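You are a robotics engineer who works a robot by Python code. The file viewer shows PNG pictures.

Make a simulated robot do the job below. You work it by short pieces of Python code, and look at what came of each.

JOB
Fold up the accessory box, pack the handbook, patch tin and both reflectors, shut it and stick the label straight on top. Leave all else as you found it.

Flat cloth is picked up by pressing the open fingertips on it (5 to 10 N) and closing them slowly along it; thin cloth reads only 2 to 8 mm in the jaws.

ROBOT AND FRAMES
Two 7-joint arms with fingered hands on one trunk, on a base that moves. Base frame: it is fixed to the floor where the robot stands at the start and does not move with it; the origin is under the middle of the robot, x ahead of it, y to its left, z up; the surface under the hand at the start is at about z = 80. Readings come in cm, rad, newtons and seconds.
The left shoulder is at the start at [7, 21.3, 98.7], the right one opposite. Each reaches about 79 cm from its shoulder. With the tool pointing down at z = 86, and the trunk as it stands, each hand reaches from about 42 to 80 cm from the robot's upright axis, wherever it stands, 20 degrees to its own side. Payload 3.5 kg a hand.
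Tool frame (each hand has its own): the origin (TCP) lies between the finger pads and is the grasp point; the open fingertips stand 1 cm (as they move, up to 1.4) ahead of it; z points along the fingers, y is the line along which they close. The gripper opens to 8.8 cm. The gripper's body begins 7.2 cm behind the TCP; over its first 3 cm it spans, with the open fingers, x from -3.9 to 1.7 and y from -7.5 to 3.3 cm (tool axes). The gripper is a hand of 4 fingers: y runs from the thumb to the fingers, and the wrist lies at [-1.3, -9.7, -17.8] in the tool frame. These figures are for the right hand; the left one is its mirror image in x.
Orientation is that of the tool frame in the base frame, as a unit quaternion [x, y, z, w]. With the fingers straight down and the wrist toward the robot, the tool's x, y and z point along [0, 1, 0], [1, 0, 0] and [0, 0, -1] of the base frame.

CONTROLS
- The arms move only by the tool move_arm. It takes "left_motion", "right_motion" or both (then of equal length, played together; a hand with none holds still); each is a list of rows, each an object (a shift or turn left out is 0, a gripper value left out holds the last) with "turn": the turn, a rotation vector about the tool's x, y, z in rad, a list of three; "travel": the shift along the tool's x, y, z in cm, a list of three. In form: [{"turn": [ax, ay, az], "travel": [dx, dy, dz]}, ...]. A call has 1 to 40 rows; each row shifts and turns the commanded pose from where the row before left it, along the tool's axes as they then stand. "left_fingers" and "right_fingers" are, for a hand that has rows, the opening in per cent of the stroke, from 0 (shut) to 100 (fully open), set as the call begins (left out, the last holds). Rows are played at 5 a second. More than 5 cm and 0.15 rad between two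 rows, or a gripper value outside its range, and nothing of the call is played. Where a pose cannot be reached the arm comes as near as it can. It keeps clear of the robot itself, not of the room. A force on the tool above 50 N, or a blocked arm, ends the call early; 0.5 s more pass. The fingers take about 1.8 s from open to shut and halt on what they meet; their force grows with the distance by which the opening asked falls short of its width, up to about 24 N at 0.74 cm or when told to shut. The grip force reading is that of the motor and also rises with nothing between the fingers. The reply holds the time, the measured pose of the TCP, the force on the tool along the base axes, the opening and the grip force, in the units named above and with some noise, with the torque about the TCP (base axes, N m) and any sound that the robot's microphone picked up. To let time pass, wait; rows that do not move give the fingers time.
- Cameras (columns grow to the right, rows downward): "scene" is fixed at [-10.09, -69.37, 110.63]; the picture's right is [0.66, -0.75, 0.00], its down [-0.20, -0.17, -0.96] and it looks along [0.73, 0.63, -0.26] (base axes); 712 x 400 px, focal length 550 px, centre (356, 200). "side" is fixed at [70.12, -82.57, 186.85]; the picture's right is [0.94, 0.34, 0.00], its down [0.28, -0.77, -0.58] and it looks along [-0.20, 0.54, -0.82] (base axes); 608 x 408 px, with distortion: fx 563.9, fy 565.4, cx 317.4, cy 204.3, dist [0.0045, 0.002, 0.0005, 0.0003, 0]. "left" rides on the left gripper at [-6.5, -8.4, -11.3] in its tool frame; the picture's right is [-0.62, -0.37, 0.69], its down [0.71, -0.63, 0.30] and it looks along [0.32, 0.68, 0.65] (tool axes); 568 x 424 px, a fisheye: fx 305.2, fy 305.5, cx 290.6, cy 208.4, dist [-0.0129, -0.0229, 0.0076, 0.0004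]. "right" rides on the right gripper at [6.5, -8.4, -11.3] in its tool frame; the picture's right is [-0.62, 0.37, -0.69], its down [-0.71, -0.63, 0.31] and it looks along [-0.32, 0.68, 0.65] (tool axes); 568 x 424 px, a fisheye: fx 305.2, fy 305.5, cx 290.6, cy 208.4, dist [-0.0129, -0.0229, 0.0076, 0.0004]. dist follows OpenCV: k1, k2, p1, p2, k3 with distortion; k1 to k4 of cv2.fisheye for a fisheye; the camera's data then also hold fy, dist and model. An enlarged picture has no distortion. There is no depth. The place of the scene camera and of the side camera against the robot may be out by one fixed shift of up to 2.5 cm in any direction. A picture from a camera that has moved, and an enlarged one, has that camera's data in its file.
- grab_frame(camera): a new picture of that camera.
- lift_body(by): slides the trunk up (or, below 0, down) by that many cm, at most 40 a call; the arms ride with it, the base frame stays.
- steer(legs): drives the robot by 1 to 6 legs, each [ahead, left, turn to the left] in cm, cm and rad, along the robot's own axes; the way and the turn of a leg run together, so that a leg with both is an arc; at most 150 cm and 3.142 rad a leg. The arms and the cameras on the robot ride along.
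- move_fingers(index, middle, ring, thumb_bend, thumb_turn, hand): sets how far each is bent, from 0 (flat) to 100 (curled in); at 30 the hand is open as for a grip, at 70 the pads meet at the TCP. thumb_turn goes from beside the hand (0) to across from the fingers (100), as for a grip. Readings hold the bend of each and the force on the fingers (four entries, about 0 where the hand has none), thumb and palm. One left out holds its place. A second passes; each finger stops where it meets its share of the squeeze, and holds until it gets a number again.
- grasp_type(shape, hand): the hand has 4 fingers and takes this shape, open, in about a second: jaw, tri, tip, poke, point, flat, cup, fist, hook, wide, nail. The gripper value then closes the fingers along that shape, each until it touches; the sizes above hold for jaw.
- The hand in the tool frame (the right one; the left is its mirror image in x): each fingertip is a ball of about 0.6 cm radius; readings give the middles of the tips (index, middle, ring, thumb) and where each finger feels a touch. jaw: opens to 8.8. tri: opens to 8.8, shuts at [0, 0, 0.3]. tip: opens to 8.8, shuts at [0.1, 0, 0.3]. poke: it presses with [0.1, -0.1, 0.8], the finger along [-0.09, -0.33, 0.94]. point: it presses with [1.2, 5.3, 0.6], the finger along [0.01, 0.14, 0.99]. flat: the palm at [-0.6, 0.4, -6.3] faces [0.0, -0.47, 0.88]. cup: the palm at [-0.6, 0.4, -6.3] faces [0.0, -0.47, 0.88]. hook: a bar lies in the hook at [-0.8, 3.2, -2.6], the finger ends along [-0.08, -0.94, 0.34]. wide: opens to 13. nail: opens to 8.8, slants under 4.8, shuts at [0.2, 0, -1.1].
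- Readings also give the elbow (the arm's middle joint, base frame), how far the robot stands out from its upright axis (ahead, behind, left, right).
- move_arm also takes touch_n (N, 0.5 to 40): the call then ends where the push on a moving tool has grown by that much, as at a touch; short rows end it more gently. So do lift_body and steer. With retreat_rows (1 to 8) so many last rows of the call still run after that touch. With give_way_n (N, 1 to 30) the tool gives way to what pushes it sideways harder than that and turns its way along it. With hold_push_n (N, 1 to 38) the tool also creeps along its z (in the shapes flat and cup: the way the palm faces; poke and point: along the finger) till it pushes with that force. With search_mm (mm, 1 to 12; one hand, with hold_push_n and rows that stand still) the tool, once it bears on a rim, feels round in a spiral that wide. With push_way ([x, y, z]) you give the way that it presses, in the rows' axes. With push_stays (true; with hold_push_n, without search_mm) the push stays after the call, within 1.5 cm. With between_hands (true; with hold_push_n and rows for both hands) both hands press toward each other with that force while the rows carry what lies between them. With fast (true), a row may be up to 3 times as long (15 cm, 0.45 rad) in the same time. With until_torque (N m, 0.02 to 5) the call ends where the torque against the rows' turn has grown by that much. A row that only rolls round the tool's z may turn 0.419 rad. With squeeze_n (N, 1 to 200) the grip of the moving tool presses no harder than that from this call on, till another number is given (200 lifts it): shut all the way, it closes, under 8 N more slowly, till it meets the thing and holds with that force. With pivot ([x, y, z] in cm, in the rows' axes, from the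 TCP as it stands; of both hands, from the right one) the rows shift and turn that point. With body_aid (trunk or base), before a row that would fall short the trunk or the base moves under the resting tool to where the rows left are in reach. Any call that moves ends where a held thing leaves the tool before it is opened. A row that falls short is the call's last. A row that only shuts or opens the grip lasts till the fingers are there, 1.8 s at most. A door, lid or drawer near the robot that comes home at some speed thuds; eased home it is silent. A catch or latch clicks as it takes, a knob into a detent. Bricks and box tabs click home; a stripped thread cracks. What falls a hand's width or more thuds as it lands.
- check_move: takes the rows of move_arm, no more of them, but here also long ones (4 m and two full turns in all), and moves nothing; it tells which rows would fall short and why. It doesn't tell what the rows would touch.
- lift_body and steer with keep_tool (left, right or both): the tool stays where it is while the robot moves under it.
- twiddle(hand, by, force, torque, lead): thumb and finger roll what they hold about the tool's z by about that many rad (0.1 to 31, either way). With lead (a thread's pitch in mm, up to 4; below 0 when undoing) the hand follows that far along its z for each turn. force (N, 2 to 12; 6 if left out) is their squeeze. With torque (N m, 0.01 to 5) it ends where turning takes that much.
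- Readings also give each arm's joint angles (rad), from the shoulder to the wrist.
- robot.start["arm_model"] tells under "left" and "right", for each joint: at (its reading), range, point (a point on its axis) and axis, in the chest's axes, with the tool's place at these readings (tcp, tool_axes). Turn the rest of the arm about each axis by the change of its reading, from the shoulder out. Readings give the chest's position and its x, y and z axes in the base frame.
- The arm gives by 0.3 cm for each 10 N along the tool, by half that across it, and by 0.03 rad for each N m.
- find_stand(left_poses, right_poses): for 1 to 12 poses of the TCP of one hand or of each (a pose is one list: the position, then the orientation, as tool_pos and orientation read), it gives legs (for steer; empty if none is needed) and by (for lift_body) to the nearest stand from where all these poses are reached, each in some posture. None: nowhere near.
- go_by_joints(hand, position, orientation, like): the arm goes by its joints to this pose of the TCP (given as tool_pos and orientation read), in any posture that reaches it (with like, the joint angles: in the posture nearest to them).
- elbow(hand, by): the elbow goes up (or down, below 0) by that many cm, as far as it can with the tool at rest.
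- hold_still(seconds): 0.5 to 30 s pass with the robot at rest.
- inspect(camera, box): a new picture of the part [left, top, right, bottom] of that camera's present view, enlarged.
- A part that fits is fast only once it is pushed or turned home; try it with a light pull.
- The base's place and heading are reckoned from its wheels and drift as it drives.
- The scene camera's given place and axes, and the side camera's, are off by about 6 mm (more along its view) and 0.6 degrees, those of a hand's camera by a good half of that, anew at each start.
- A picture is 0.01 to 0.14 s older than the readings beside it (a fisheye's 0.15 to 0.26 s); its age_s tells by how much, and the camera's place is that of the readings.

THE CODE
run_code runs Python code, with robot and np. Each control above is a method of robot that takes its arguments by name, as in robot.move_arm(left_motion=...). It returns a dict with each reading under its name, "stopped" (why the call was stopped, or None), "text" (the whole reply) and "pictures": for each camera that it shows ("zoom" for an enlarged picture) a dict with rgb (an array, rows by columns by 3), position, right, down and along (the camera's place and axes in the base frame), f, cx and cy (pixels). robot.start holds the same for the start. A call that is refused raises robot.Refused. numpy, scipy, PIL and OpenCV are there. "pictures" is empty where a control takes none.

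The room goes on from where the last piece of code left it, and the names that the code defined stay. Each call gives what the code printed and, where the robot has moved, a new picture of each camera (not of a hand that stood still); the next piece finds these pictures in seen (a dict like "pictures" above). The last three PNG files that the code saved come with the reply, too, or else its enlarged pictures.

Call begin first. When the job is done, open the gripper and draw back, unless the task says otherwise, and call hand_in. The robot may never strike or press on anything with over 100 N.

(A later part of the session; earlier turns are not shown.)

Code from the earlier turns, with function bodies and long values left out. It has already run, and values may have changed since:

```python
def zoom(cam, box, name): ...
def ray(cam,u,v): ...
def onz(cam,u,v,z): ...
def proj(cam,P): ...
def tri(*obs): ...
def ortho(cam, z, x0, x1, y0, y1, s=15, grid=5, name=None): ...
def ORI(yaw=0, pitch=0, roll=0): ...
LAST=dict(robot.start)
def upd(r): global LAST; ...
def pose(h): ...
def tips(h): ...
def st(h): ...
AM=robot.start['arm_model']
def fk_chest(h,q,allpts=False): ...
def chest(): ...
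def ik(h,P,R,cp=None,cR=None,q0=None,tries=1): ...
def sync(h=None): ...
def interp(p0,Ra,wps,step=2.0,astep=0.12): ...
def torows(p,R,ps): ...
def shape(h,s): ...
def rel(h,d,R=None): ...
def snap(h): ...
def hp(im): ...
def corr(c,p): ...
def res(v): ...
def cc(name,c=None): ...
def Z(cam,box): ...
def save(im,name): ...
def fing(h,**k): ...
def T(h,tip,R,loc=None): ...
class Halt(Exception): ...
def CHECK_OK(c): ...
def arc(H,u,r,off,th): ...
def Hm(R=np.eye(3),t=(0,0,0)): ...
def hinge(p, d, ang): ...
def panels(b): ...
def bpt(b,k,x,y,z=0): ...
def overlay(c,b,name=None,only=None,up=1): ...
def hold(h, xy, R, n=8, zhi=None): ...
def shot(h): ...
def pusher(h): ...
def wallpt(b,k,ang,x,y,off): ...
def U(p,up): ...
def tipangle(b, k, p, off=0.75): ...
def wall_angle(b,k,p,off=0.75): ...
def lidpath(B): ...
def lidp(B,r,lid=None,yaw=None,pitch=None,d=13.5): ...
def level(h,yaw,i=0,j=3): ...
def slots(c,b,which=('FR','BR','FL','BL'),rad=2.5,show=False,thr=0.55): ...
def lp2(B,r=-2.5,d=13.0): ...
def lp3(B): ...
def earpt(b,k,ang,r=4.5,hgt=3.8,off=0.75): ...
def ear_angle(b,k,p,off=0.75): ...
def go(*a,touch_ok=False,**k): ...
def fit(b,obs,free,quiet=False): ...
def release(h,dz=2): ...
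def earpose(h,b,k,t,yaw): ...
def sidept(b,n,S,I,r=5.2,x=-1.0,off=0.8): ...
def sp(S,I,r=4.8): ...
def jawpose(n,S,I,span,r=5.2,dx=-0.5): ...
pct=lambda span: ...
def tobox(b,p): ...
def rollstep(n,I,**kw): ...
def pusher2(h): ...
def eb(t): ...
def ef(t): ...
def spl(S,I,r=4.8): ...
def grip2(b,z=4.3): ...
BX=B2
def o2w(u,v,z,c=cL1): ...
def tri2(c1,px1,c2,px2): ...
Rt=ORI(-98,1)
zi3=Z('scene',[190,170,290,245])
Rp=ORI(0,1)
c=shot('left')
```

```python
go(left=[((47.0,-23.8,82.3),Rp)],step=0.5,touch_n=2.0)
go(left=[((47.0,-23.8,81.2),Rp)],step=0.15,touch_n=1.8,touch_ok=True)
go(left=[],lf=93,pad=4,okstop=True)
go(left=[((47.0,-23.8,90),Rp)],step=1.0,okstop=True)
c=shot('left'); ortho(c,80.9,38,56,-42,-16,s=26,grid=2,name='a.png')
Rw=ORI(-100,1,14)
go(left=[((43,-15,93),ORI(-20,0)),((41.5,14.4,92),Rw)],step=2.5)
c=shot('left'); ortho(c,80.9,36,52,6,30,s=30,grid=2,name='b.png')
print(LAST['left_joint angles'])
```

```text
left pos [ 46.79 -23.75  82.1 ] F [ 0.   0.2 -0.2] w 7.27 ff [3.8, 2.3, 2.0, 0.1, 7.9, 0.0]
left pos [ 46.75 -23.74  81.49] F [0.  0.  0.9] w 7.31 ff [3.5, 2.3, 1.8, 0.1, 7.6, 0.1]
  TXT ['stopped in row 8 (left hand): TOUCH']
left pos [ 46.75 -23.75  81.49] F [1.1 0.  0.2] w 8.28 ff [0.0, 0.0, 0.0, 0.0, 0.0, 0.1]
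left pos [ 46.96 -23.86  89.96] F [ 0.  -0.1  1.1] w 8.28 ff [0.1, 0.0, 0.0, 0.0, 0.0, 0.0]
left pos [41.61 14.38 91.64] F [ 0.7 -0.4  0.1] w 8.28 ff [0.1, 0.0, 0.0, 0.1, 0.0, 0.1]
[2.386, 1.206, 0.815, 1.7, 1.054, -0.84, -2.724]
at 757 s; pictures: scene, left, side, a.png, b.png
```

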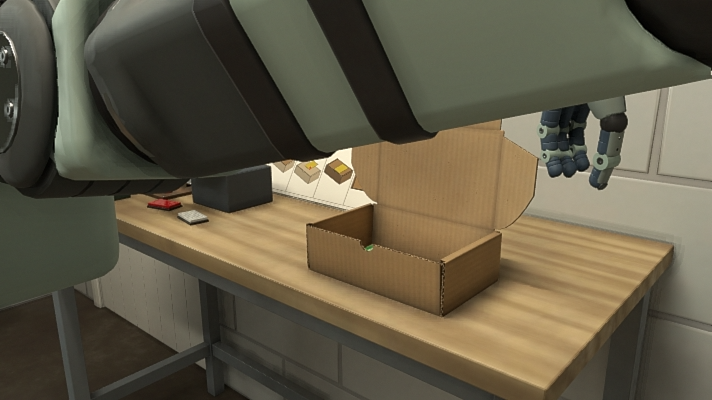

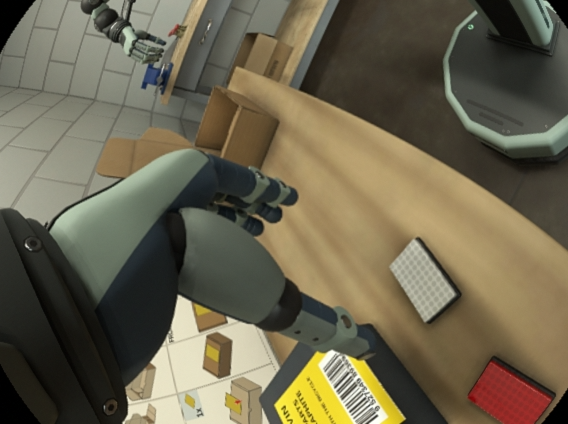

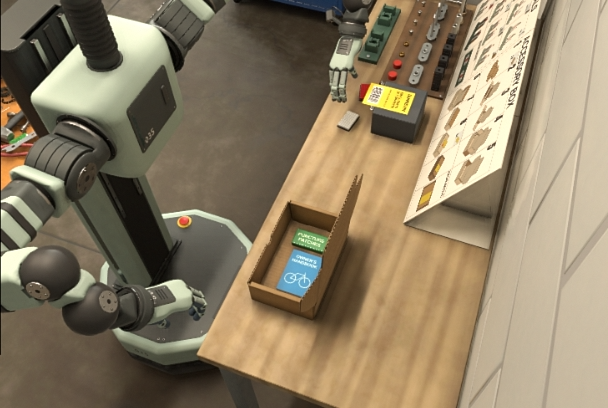

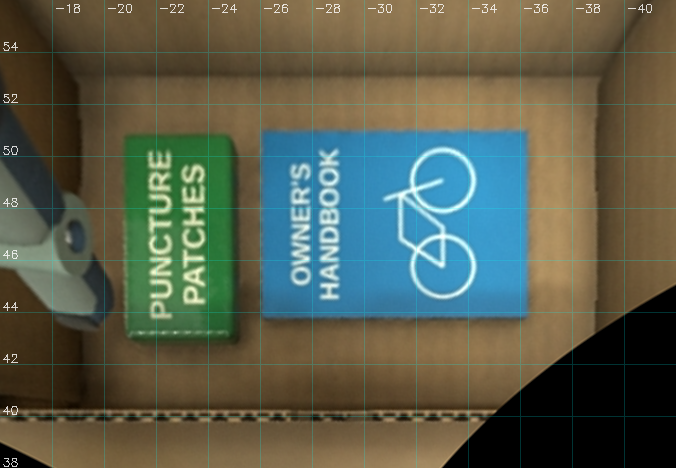

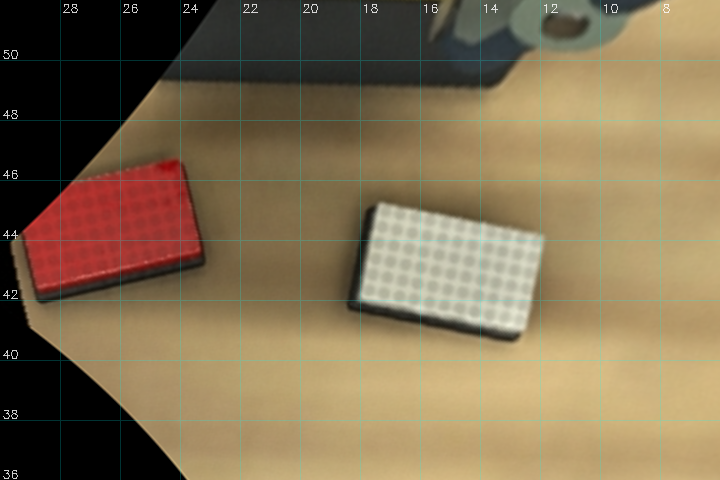

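```python
Rw=ORI(-100.5,1,7)
go(left=[((42.0,14.5,85),Rw)],step=1.5,lf=82,pad=4)
c=shot('left'); ortho(c,80.9,36,52,6,30,s=30,grid=2,name='b.png')
print(LAST['left_joint angles'],AM['left']['range'])
zi2=Z('side',[310,50,440,160]); save(zi2['rgb'],'c.png')
```

```text
left pos [41.91 14.59 85.01] F [0.4 0.  0.1] w 7.32 ff [0.0, 0.0, 0.1, 0.0, 0.1, 0.0]
[2.199, 1.091, 0.749, 1.606, 0.935, -0.852, -2.728] [[-1.15192, 2.96706], [-0.40143, 2.56563], [-2.56563, 2.56563], [0.03491, 2.51327], [-1.46608, 1.46608], [-2.00713, 2.00713], [-3.00197, 3.00197]]
at 759 s; pictures: scene, left, side, b.png, c.png
```

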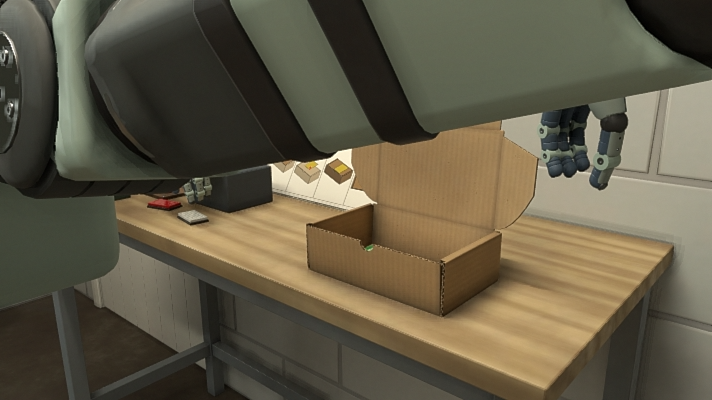

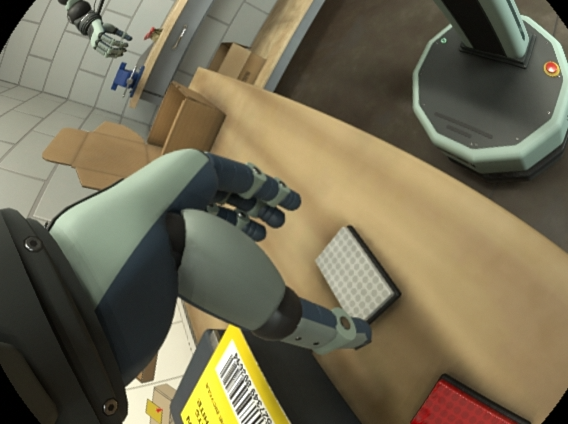

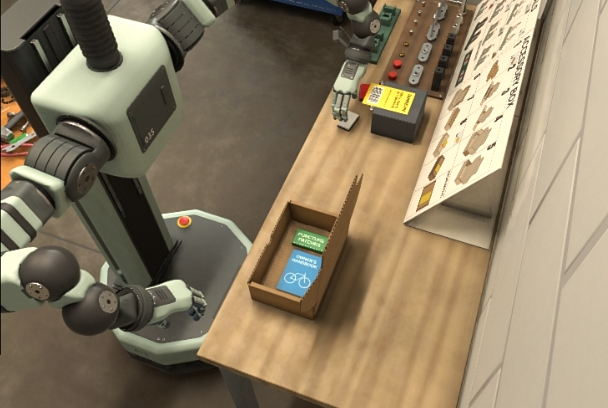

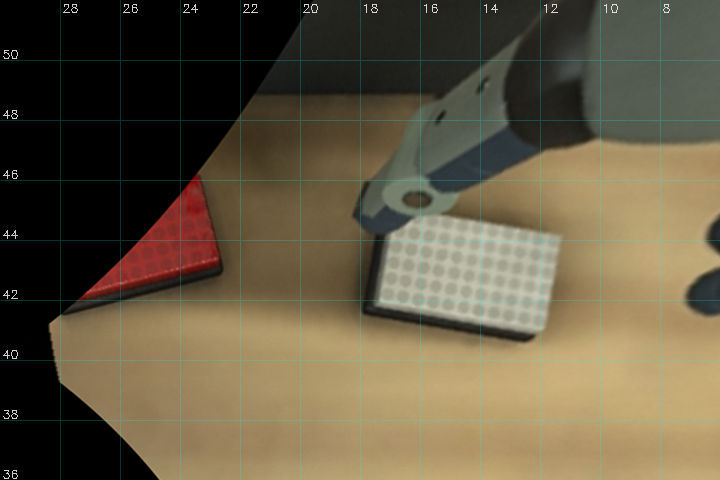

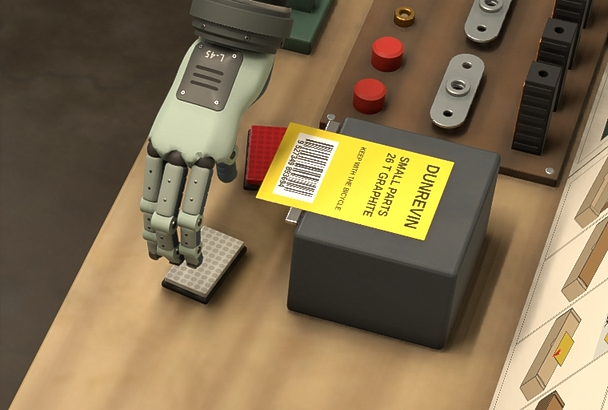

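```python
def pick_low(xy,R,lf,sq=7):
    go(left=[((xy[0],xy[1],82.0),R)],step=0.8,lf=lf,quiet=True)
    go(left=[((xy[0],xy[1],80.4),R)],step=0.15,touch_n=2.2,touch_ok=True)
    print(tips('left'))
    if tips('left')[:,2].min()>80.85: raise Halt('touched too early')
    go(left=[],pad=8,lf=0,squeeze_n=sq,hold_push_n=2.5)
    print(tips('left'))
    go(left=[rel('left',(0,0,2))],step=0.35)
pick_low((42.65,14.45),Rw,78)
zi3=Z('scene',[150,165,250,235]); save(zi3['rgb'],'c.png')
```

```text
left pos [42.59 14.65 80.9 ] F [-0.5 -0.5 -0.3] w 7.06 ff [0.6, 0.1, 0.0, 0.0, 0.2, 0.0]
  TXT ['stopped in row 10 (left hand): TOUCH']
[[41.43 10.83 80.52]
 [42.74 10.58 80.7 ]
 [44.01 10.17 81.17]
 [43.45 18.64 80.52]]
left pos [42.63 14.56 81.05] F [ 0.6 -0.8  3.4] w 5.37 ff [3.4, 1.7, 0.8, 0.0, 4.0, 0.0]
[[41.62 11.72 80.7 ]
 [42.99 11.51 80.92]
 [44.54 11.62 81.39]
 [43.32 18.11 80.86]]
left pos [42.58 14.74 82.82] F [ 0.3 -1.3 -0.8] w 4.75 ff [4.8, 1.7, 0.1, 0.1, 6.2, 0.0]
at 767 s; pictures: scene, left, side, c.png
```

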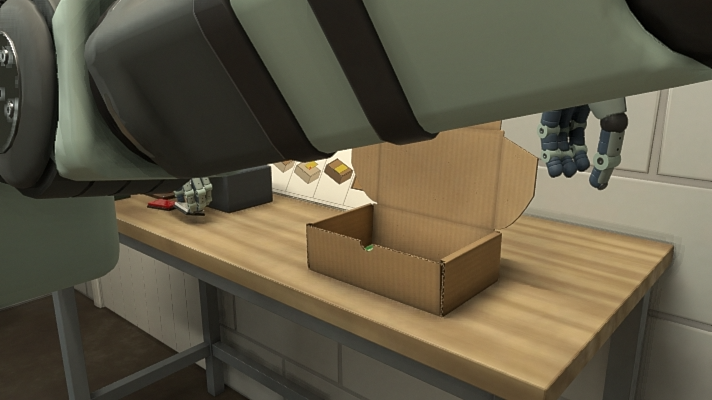

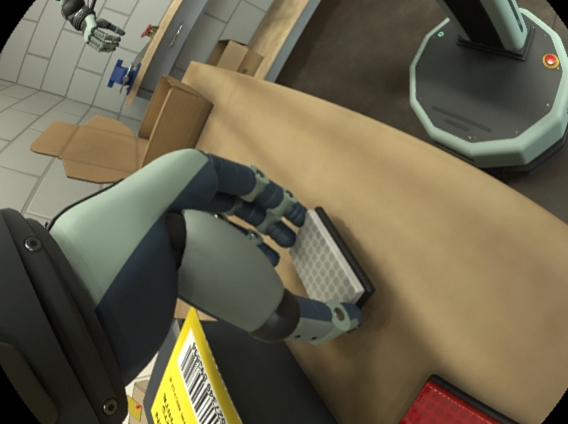

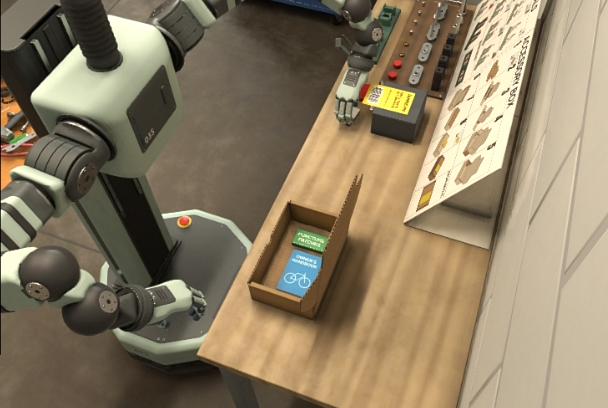

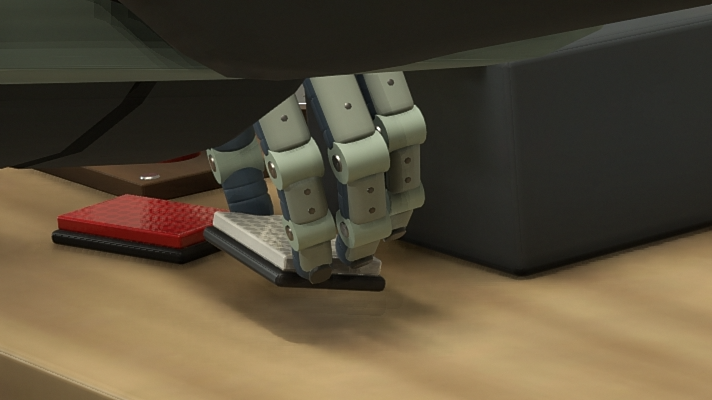

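```python
print(tips('left')); upd(robot.hold_still(seconds=1.5)); print(tips('left'),LAST['left_finger forces'])
zl=Z('left',[270,180,410,350]); save(zl['rgb'],'b.png')
zi3=Z('scene',[165,180,225,225]); save(zi3['rgb'],'c.png')
```

```text
[[41.55 12.08 82.56]
 [42.99 11.97 82.6 ]
 [44.47 12.2  83.15]
 [43.26 18.05 82.46]]
[[41.53 12.   82.67]
 [43.   11.96 82.78]
 [44.45 12.12 83.26]
 [43.23 18.   82.63]] [5.1, 2.2, 0.0, 0.0, 7.0, 0.0]
at 768 s; pictures: scene, side, b.png, c.png
```

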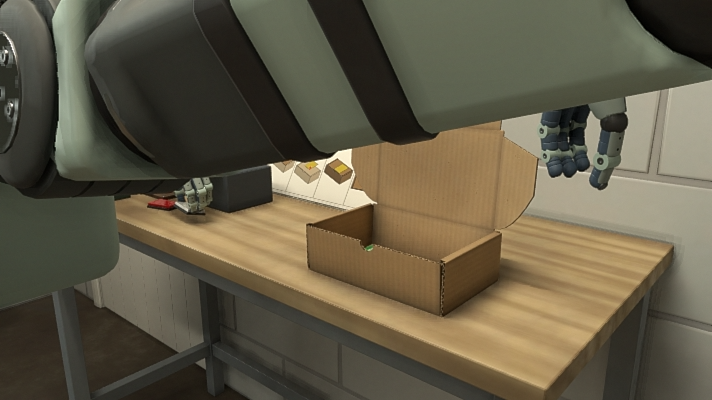

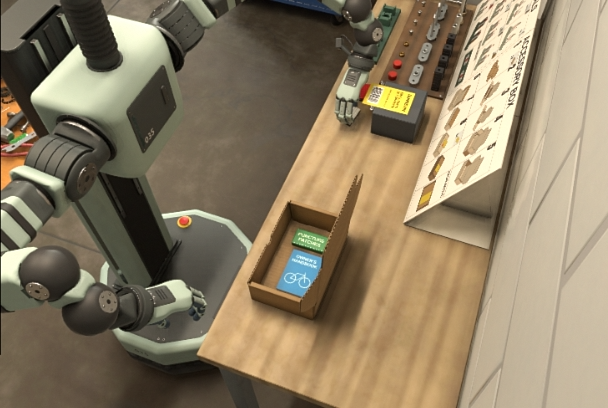

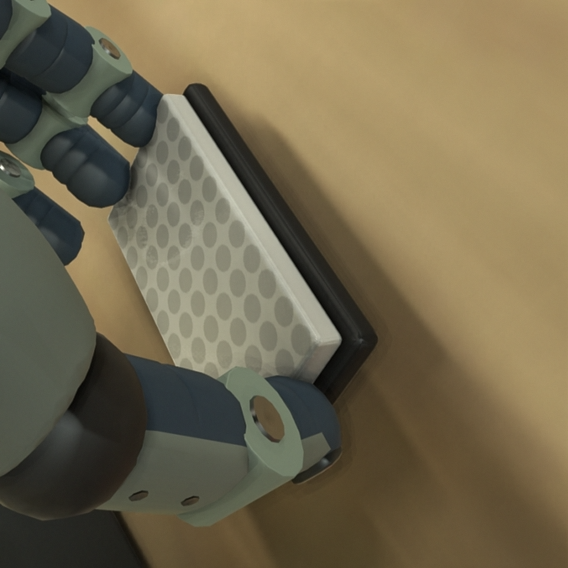

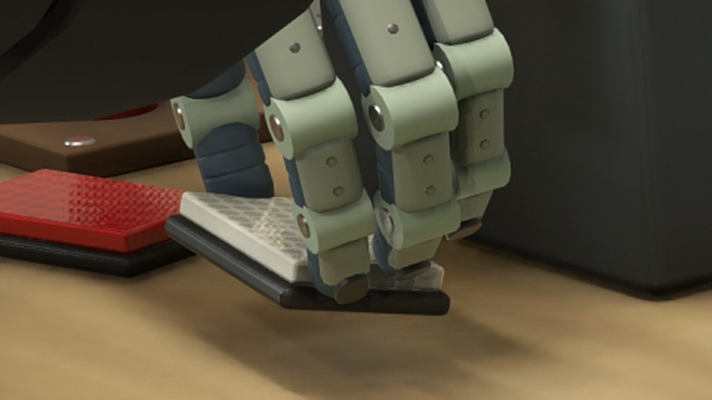

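```python
Rp=ORI(0,1,12)
go(left=[((41.5,5,83.3),ORI(-90,1,10)),((44,-10,83.5),ORI(-20,1,12)),((44.5,-12,89.5),ORI(-10,1,12)),((47.2,-28.9,89),Rp)],step=1.5,astep=0.09)
go(left=[((47.2,-28.9,82.9),Rp)],step=0.5,touch_n=2.0)
go(left=[((47.2,-28.9,81.5),Rp)],step=0.15,touch_n=1.5,touch_ok=True,okstop=True)
go(left=[],lf=76,pad=4,okstop=True)
go(left=[((47.2,-28.9,90),Rp)],step=1.0,okstop=True,pad=2)
c=shot('left'); ortho(c,81.4,38,56,-42,-16,s=26,grid=2,name='a.png')
```

```text
Traceback (most recent call last):
  File "code111", line 2, in <module>
    go(left=[((41.5,5,83.3),ORI(-90,1,10)),((44,-10,83.5),ORI(-20,1,12)),((44.5,-12,89.5),ORI(-10,1,12)),((47.2,-28.9,89),Rp)],step=1.5,astep=0.09)
    ~~^^^^^^^^^^^^^^^^^^^^^^^^^^^^^^^^^^^^^^^^^^^^^^^^^^^^^^^^^^^^^^^^^^^^^^^^^^^^^^^^^^^^^^^^^^^^^^^^^^^^^^^^^^^^^^^^^^^^^^^^^^^^^^^^^^^^^^^^^^^^^
  File "code57", line 4, in go
    r=_go2(*a,**k)
  File "code20", line 13, in go
    if 'short' in c and not CHECK_OK(c): raise Halt('CHECK: '+c)
                                         ^^^^^^^^^^^^^^^^^^^^^^^
Halt: CHECK: left hand would fall short: row 37, 38 (row 37: the arm would meet the robot's body; short by 0.7 cm and 0.0 rad; another posture of the arm reaches the last pose; with body_aid the robot looks for a place from which the rows are in reach)
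left fingertips at the last pose, as now bent (base frame): [[50.1, -29.2, 88.7], [49.9, -27.9, 89.0], [49.4, -26.6, 89.6], [43.9, -28.8, 88.8]]
at 768 s; pictures: scene, side
```

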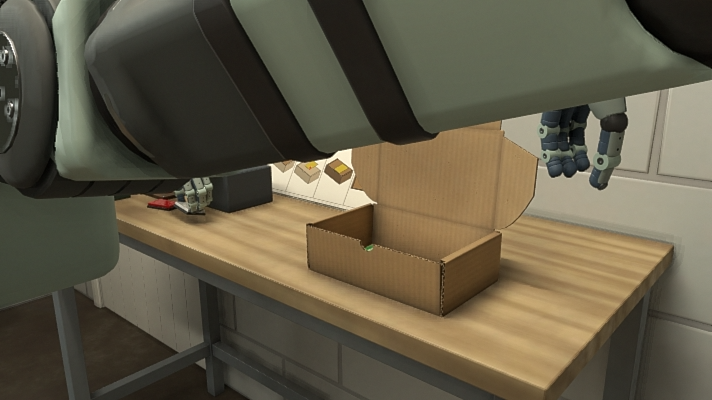

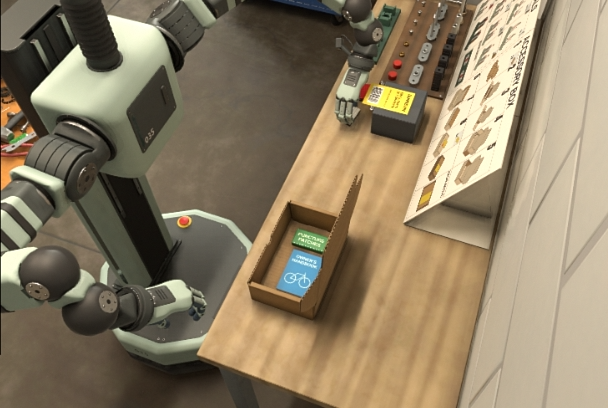

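```python
Rp=ORI(-90,1,17)
go(left=[((41.5,5,83.4),ORI(-92,1,12)),((44,-9,83.5),ORI(-90,1,15)),((44.5,-11,89.5),Rp),((47,-22,89.5),Rp),((48.9,-31,88),Rp)],step=1.5,astep=0.09)
go(left=[((48.9,-31,83.0),Rp)],step=0.5,touch_n=2.0)
go(left=[((48.9,-31,81.5),Rp)],step=0.15,touch_n=1.5,touch_ok=True,okstop=True)
go(left=[],lf=76,pad=4,okstop=True)
go(left=[((47.2,-31,90),Rp)],step=1.0,okstop=True,pad=2)
c=shot('left'); ortho(c,81.4,38,56,-42,-16,s=26,grid=2,name='a.png')
```

```text
left pos [ 48.94 -30.61  88.  ] F [ 0.1 -0.5  0.1] w 4.69 ff [5.1, 2.0, 0.0, 0.0, 7.0, 0.1]
left pos [ 48.74 -31.41  83.02] F [ 0.2 -0.2  0.1] w 4.69 ff [5.1, 2.1, 0.0, 0.0, 6.9, 0.0]
left pos [ 48.93 -31.08  82.27] F [-0.2  0.7 -0.2] w 4.7 ff [4.8, 3.7, 0.0, 0.1, 7.1, 0.0]
  TXT ['stopped in row 8 (left hand): TOUCH']
left pos [ 48.93 -31.09  82.27] F [-0.8  0.1  0. ] w 6.66 ff [0.0, 0.0, 0.0, 0.0, 0.1, 0.1]
left pos [ 47.23 -31.06  90.15] F [ 0.7 -0.9 -0.1] w 6.66 ff [0.0, 0.0, 0.0, 0.0, 0.0, 0.0]
at 786 s; pictures: scene, left, side, a.png
```

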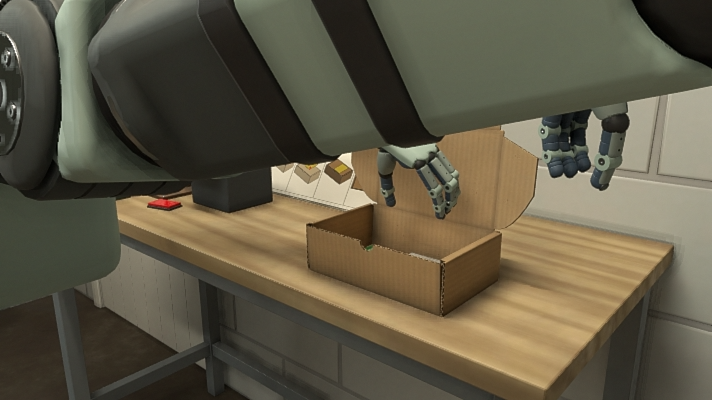

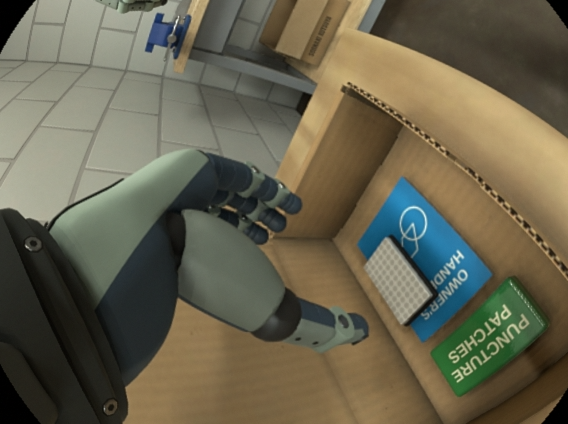

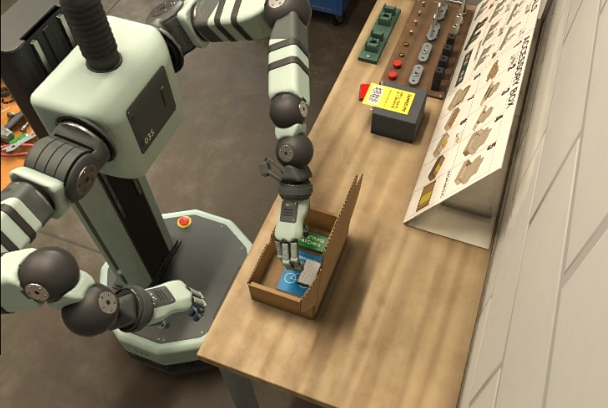

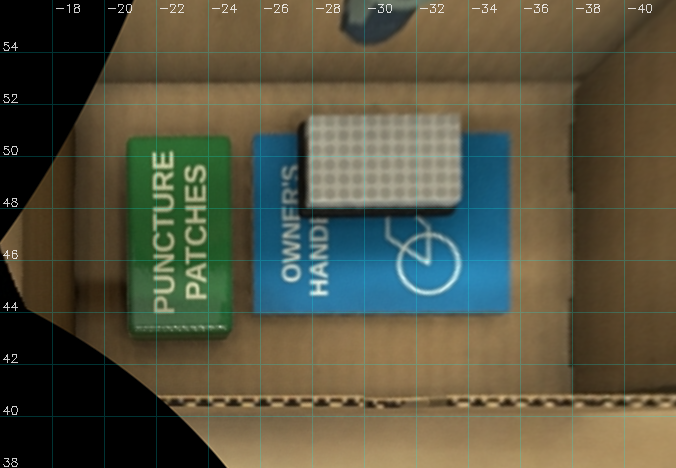

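```python
Rr=ORI(13,1,0)
go(left=[((44,-20,93),ORI(-70,0,5)),((41,10,92),ORI(-20,0,0)),((42.5,25.5,91),Rr)],step=2.5,lf=58,pad=3)
c=shot('left'); ortho(c,81.0,36,54,14,36,s=30,grid=2,name='b.png')
print(LAST['left_joint angles'])
```

```text
left pos [42.73 25.26 91.06] F [ 0.1  0.4 -0.4] w 5.12 ff [0.1, 0.0, 0.0, 0.0, 0.0, 0.0]
[2.367, 1.501, 1.07, 1.998, 1.3, 0.255, -0.915]
at 792 s; pictures: scene, left, side, b.png
```

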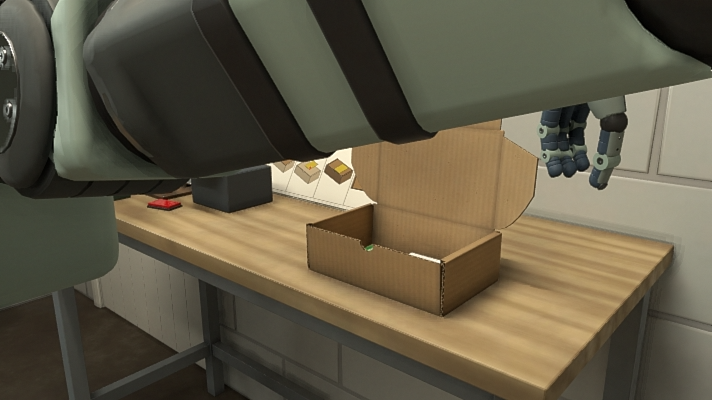

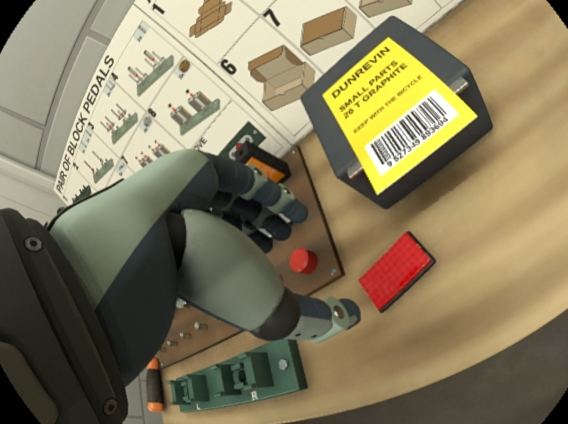

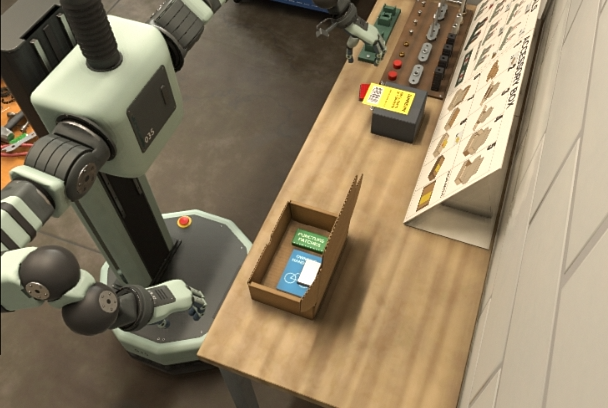

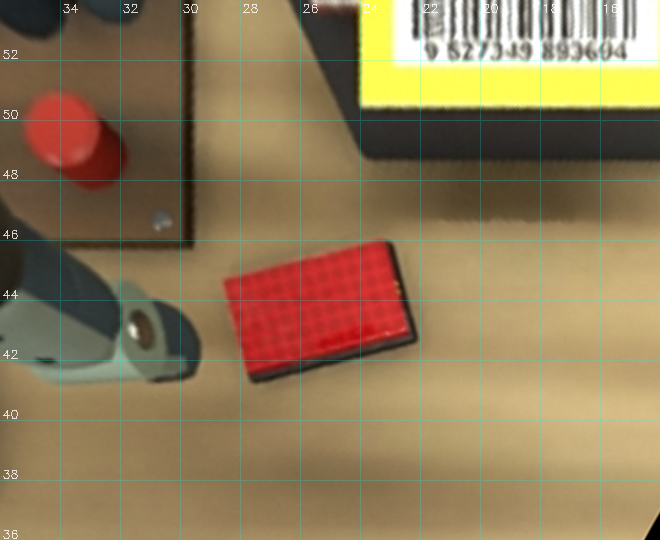

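```python
Rr=ORI(14,1,0)
go(left=[((43.9,24.9,85),Rr)],step=1.2,lf=54)
pick_low((43.9,24.9),Rr,54)
zl=Z('left',[270,180,410,350]); save(zl['rgb'],'b.png')
```

```text
left pos [44.08 24.94 85.16] F [ 0.1  0.6 -1.1] w 4.75 ff [0.1, 0.0, 0.0, 0.1, 0.1, 0.0]
left pos [44.2  24.96 81.16] F [0.2 0.9 2.3] w 4.77 ff [0.0, 0.0, 0.0, 0.1, 1.1, 0.1]
  TXT ['stopped in row 9 (left hand): TOUCH']
[[47.27 25.16 80.95]
 [46.96 26.57 80.91]
 [46.54 27.98 81.2 ]
 [41.29 24.23 80.78]]
left pos [44.12 24.99 81.16] F [-0.4 -0.2  1.7] w 2.82 ff [2.5, 0.8, 0.9, 0.0, 4.6, 0.0]
[[46.13 24.95 80.84]
 [45.83 26.35 80.88]
 [45.36 27.59 81.17]
 [41.86 24.42 80.84]]
left pos [44.14 24.93 83.06] F [ 0.1 -1.4 -1. ] w 2.9 ff [4.2, 1.7, 0.5, 0.0, 5.7, 0.0]
at 802 s; pictures: scene, left, side, b.png
```

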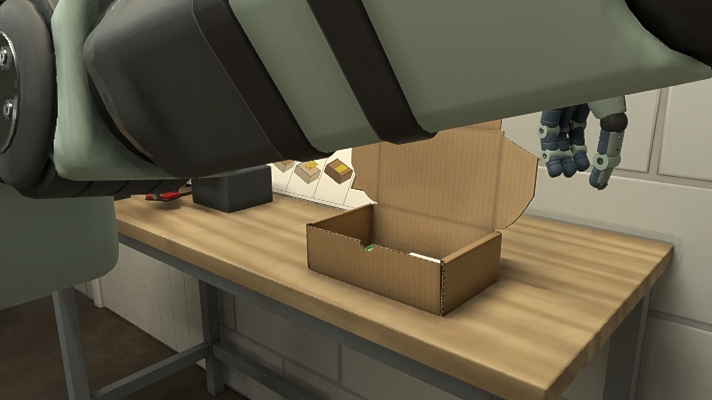

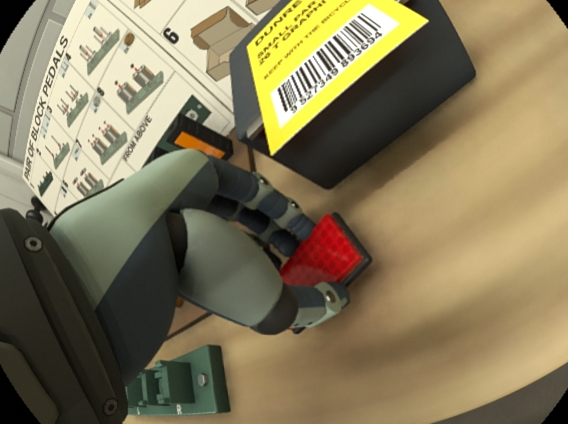

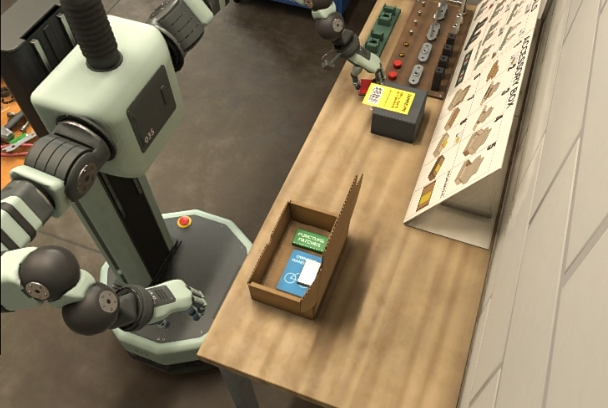

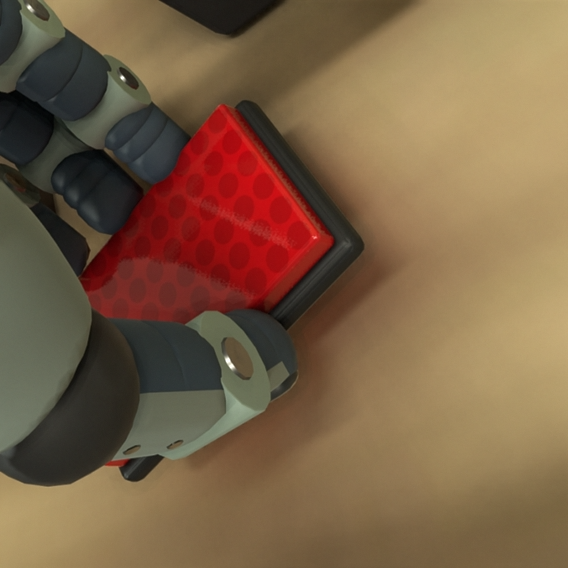

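```python
Rr=ORI(0,1,0)
go(left=[((39.5,24,83.1),ORI(10,1,0)),((39.5,8,83.1),Rr),((43,-3,82.2),Rr)],step=1.3)
go(left=[((43,-3,80.7),Rr)],step=0.15,touch_n=1.5,touch_ok=True,okstop=True)
go(left=[],lf=56,pad=4,okstop=True)
go(left=[((43,-3,84.5),Rr),((42.6,-2.5,85),ORI(-90,1,0))],step=1.0,okstop=True,pad=3)
go(left=[],lf=78,pad=4)
c=shot('left'); ortho(c,81.0,36,52,-10,6,s=36,grid=2,name='a.png')
```

```text
left pos [43.13 -3.07 81.94] F [ 0.3  0.2 -0.3] w 2.77 ff [3.9, 2.3, 0.3, 0.1, 6.3, 0.0]
left pos [43.11 -3.08 81.2 ] F [0.3 0.3 1.4] w 2.76 ff [3.6, 3.5, 1.0, 0.0, 6.6, 0.0]
  TXT ['stopped in row 7 (left hand): TOUCH']
left pos [43.07 -3.11 81.27] F [ 0.8  0.2 -0.2] w 4.91 ff [0.1, 0.0, 0.0, 0.0, 0.1, 0.1]
left pos [42.52 -2.52 85.21] F [ 0.8  0.6 -0.2] w 4.91 ff [0.0, 0.0, 0.1, 0.0, 0.0, 0.1]
left pos [42.52 -2.52 85.2 ] F [0.4 0.4 0.1] w 6.76 ff [0.1, 0.0, 0.0, 0.1, 0.1, 0.0]
at 818 s; pictures: scene, left, side, a.png
```

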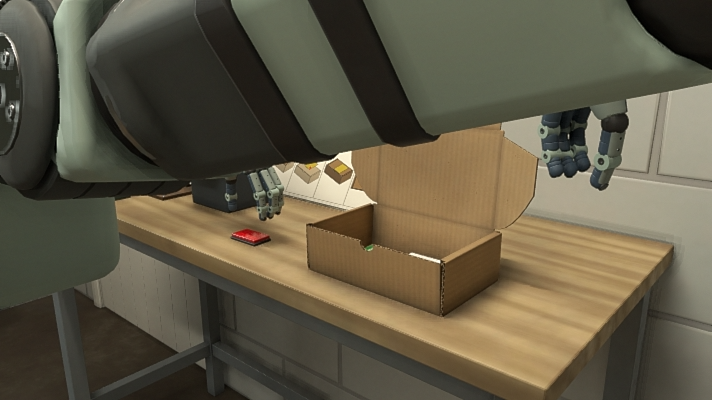

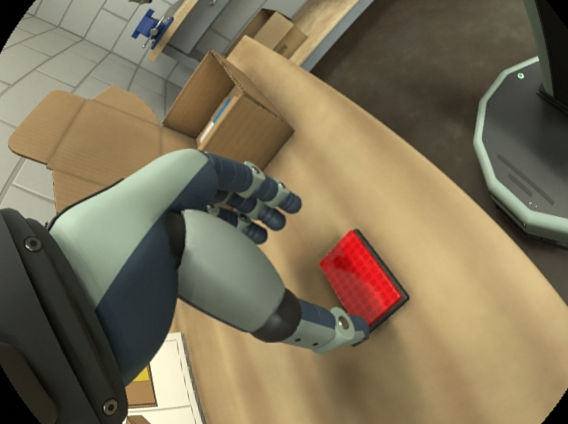

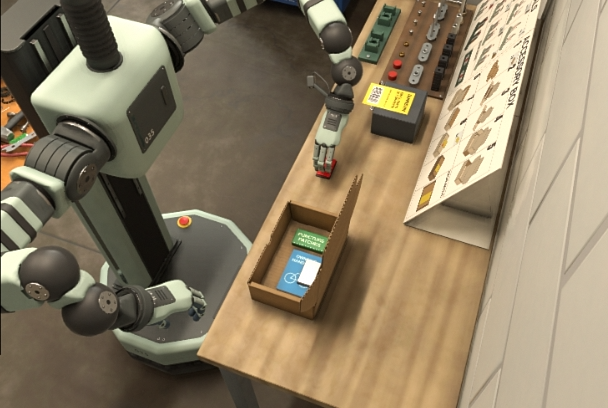

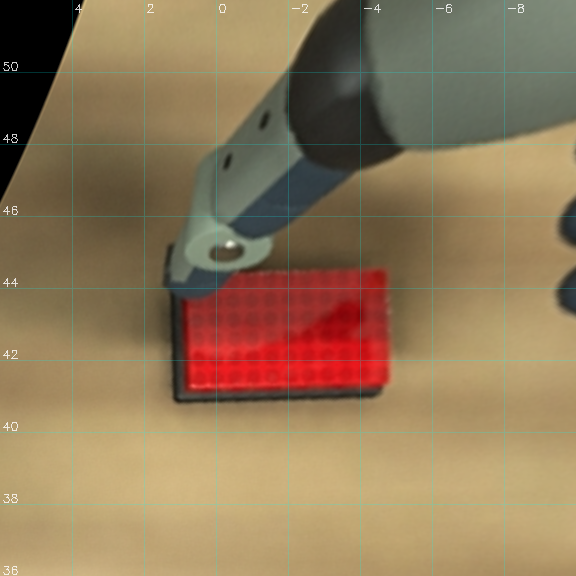

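```python
Rr=ORI(-88.5,1,0)
pick_low((42.55,-2.0),Rr,78)
zi3=Z('scene',[215,190,295,255]); save(zi3['rgb'],'c.png'); print(tips('left'))
```

```text
left pos [42.63 -2.04 80.96] F [ 0.1  0.  -0.2] w 6.77 ff [0.1, 0.1, 0.0, 0.0, 0.0, 0.0]
  TXT ['stopped in row 10 (left hand): TOUCH']
[[42.16 -6.09 80.77]
 [43.69 -6.07 80.63]
 [45.   -5.99 81.06]
 [42.62  2.11 80.65]]
left pos [42.69 -2.08 80.97] F [ 0.1 -0.1  1.6] w 5.29 ff [2.1, 1.4, 0.7, 0.0, 4.1, 0.0]
[[42.23 -5.23 80.7 ]
 [43.77 -5.29 80.74]
 [45.01 -4.77 81.07]
 [42.63  1.39 80.67]]
left pos [42.63 -2.03 83.11] F [-0.3  0.8 -0.6] w 5.19 ff [3.5, 2.9, 0.1, 0.0, 6.4, 0.1]
[[42.17 -5.19 82.74]
 [43.68 -5.12 82.84]
 [44.92 -4.49 83.06]
 [42.61  1.28 82.74]]
at 826 s; pictures: scene, left, side, c.png
```

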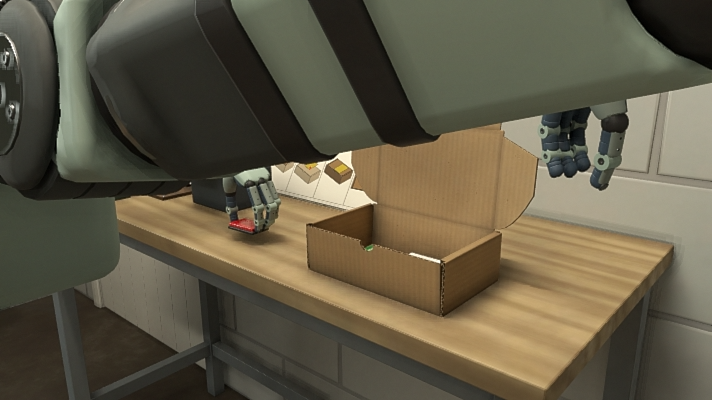

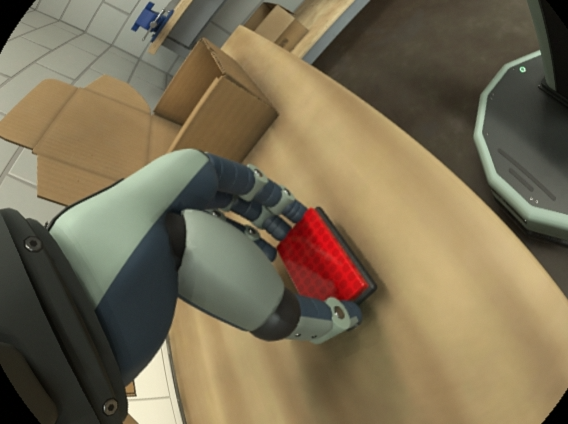

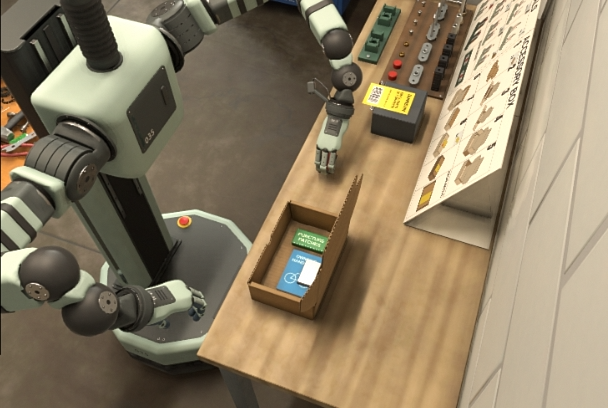

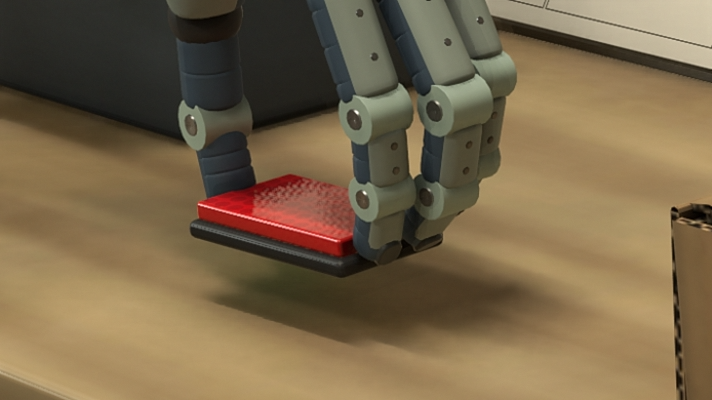

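```python
Rp=ORI(-90,1,0)
go(left=[((44,-8,84),Rp),((44.5,-10,89.5),Rp),((45.4,-26,89.5),Rp),((45.4,-32.3,88),Rp)],step=1.5,astep=0.09)
go(left=[((45.4,-32.3,83.0),Rp)],step=0.5,touch_n=2.0)
go(left=[((45.4,-32.3,81.5),Rp)],step=0.15,touch_n=1.5,touch_ok=True,okstop=True)
go(left=[],lf=73,pad=4,okstop=True)
go(left=[((45.4,-32.3,86),Rp),((46.5,-31,92),ORI(-90,0,8))],step=1.0,okstop=True,pad=3)
c=shot('left'); ortho(c,81.4,38,56,-42,-16,s=26,grid=2,name='a.png')
```

```text
left pos [ 45.46 -32.17  87.92] F [ 0.   0.  -0.6] w 5.21 ff [3.5, 3.1, 0.1, 0.0, 6.3, 0.1]
left pos [ 45.3  -32.22  82.9 ] F [-1.   0.1 -0.4] w 5.01 ff [3.7, 3.8, 0.0, 0.1, 7.1, 0.0]
left pos [ 45.38 -32.22  82.16] F [0.3 0.4 0.5] w 5.21 ff [3.9, 3.1, 0.0, 0.0, 7.3, 0.1]
  TXT ['stopped in row 7 (left hand): TOUCH']
left pos [ 45.37 -32.21  82.13] F [-0.4  0.4  0.8] w 6.63 ff [0.1, 0.1, 0.1, 0.1, 0.0, 0.1]
left pos [ 46.41 -30.98  91.96] F [ 0.  -0.2 -0.7] w 6.63 ff [0.0, 0.0, 0.0, 0.1, 0.0, 0.0]
at 841 s; pictures: scene, left, side, a.png
```

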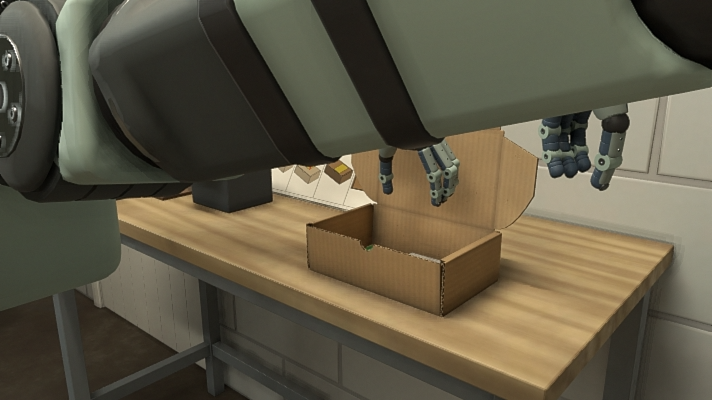

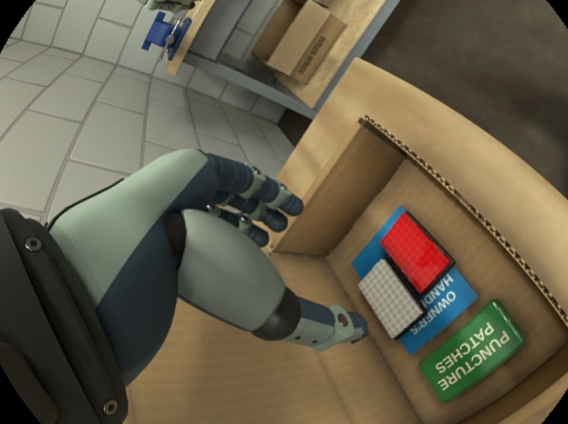

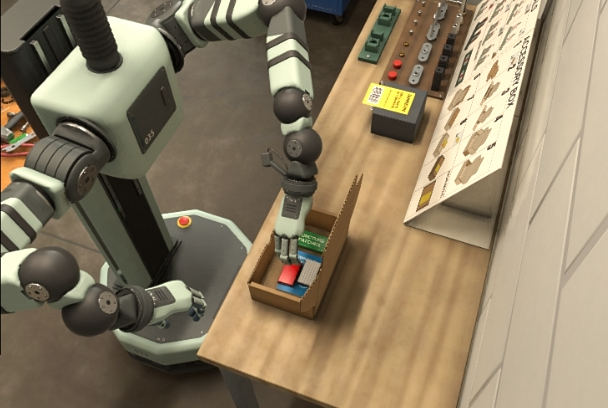

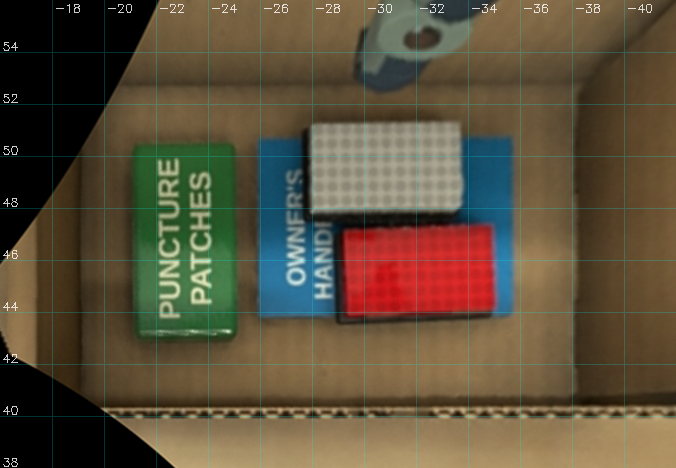

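```python
go(left=[((41,-20,97),ORI(-85,0,0)),((42,-2,97),ORI(-80,0,0))],step=2.5)
r=upd(robot.steer(legs=[[-1.2,-11,0]])); upd(robot.hold_still(seconds=0.7)); sync(); print(LAST['robot x, y, heading'],r['stopped'],pose('left')[0],pose('right')[0])
pusher2('left')
print(pose('left')[0],tips('left'))
zs=Z('side',[220,150,390,330]); overlay(zs,BX,'b.png')
```

```text
left pos [42.01 -2.01 96.9 ] F [-0.7  0.2  0.6] w 6.63 ff [0.0, 0.0, 0.0, 0.0, 0.1, 0.1]
[-3.35, -28.44, 0.01] None [ 40.86 -12.93  96.92] [ 34.49 -65.82  99.99]
[[-0.89, 7.87, -1.91], [0.78, -1.25, -1.44], [2.12, -1.42, -1.13], [-3.45, 4.75, -4.02]] [0.0, 81.0, 79.0, 34.0, 17.0]
[ 40.87 -12.93  96.92] [[ 41.33 -20.84  98.83]
 [ 41.43 -11.57  98.36]
 [ 42.72 -11.17  98.05]
 [ 38.27 -18.2  100.94]]
at 857 s; pictures: scene, right, left, side, b.png
```

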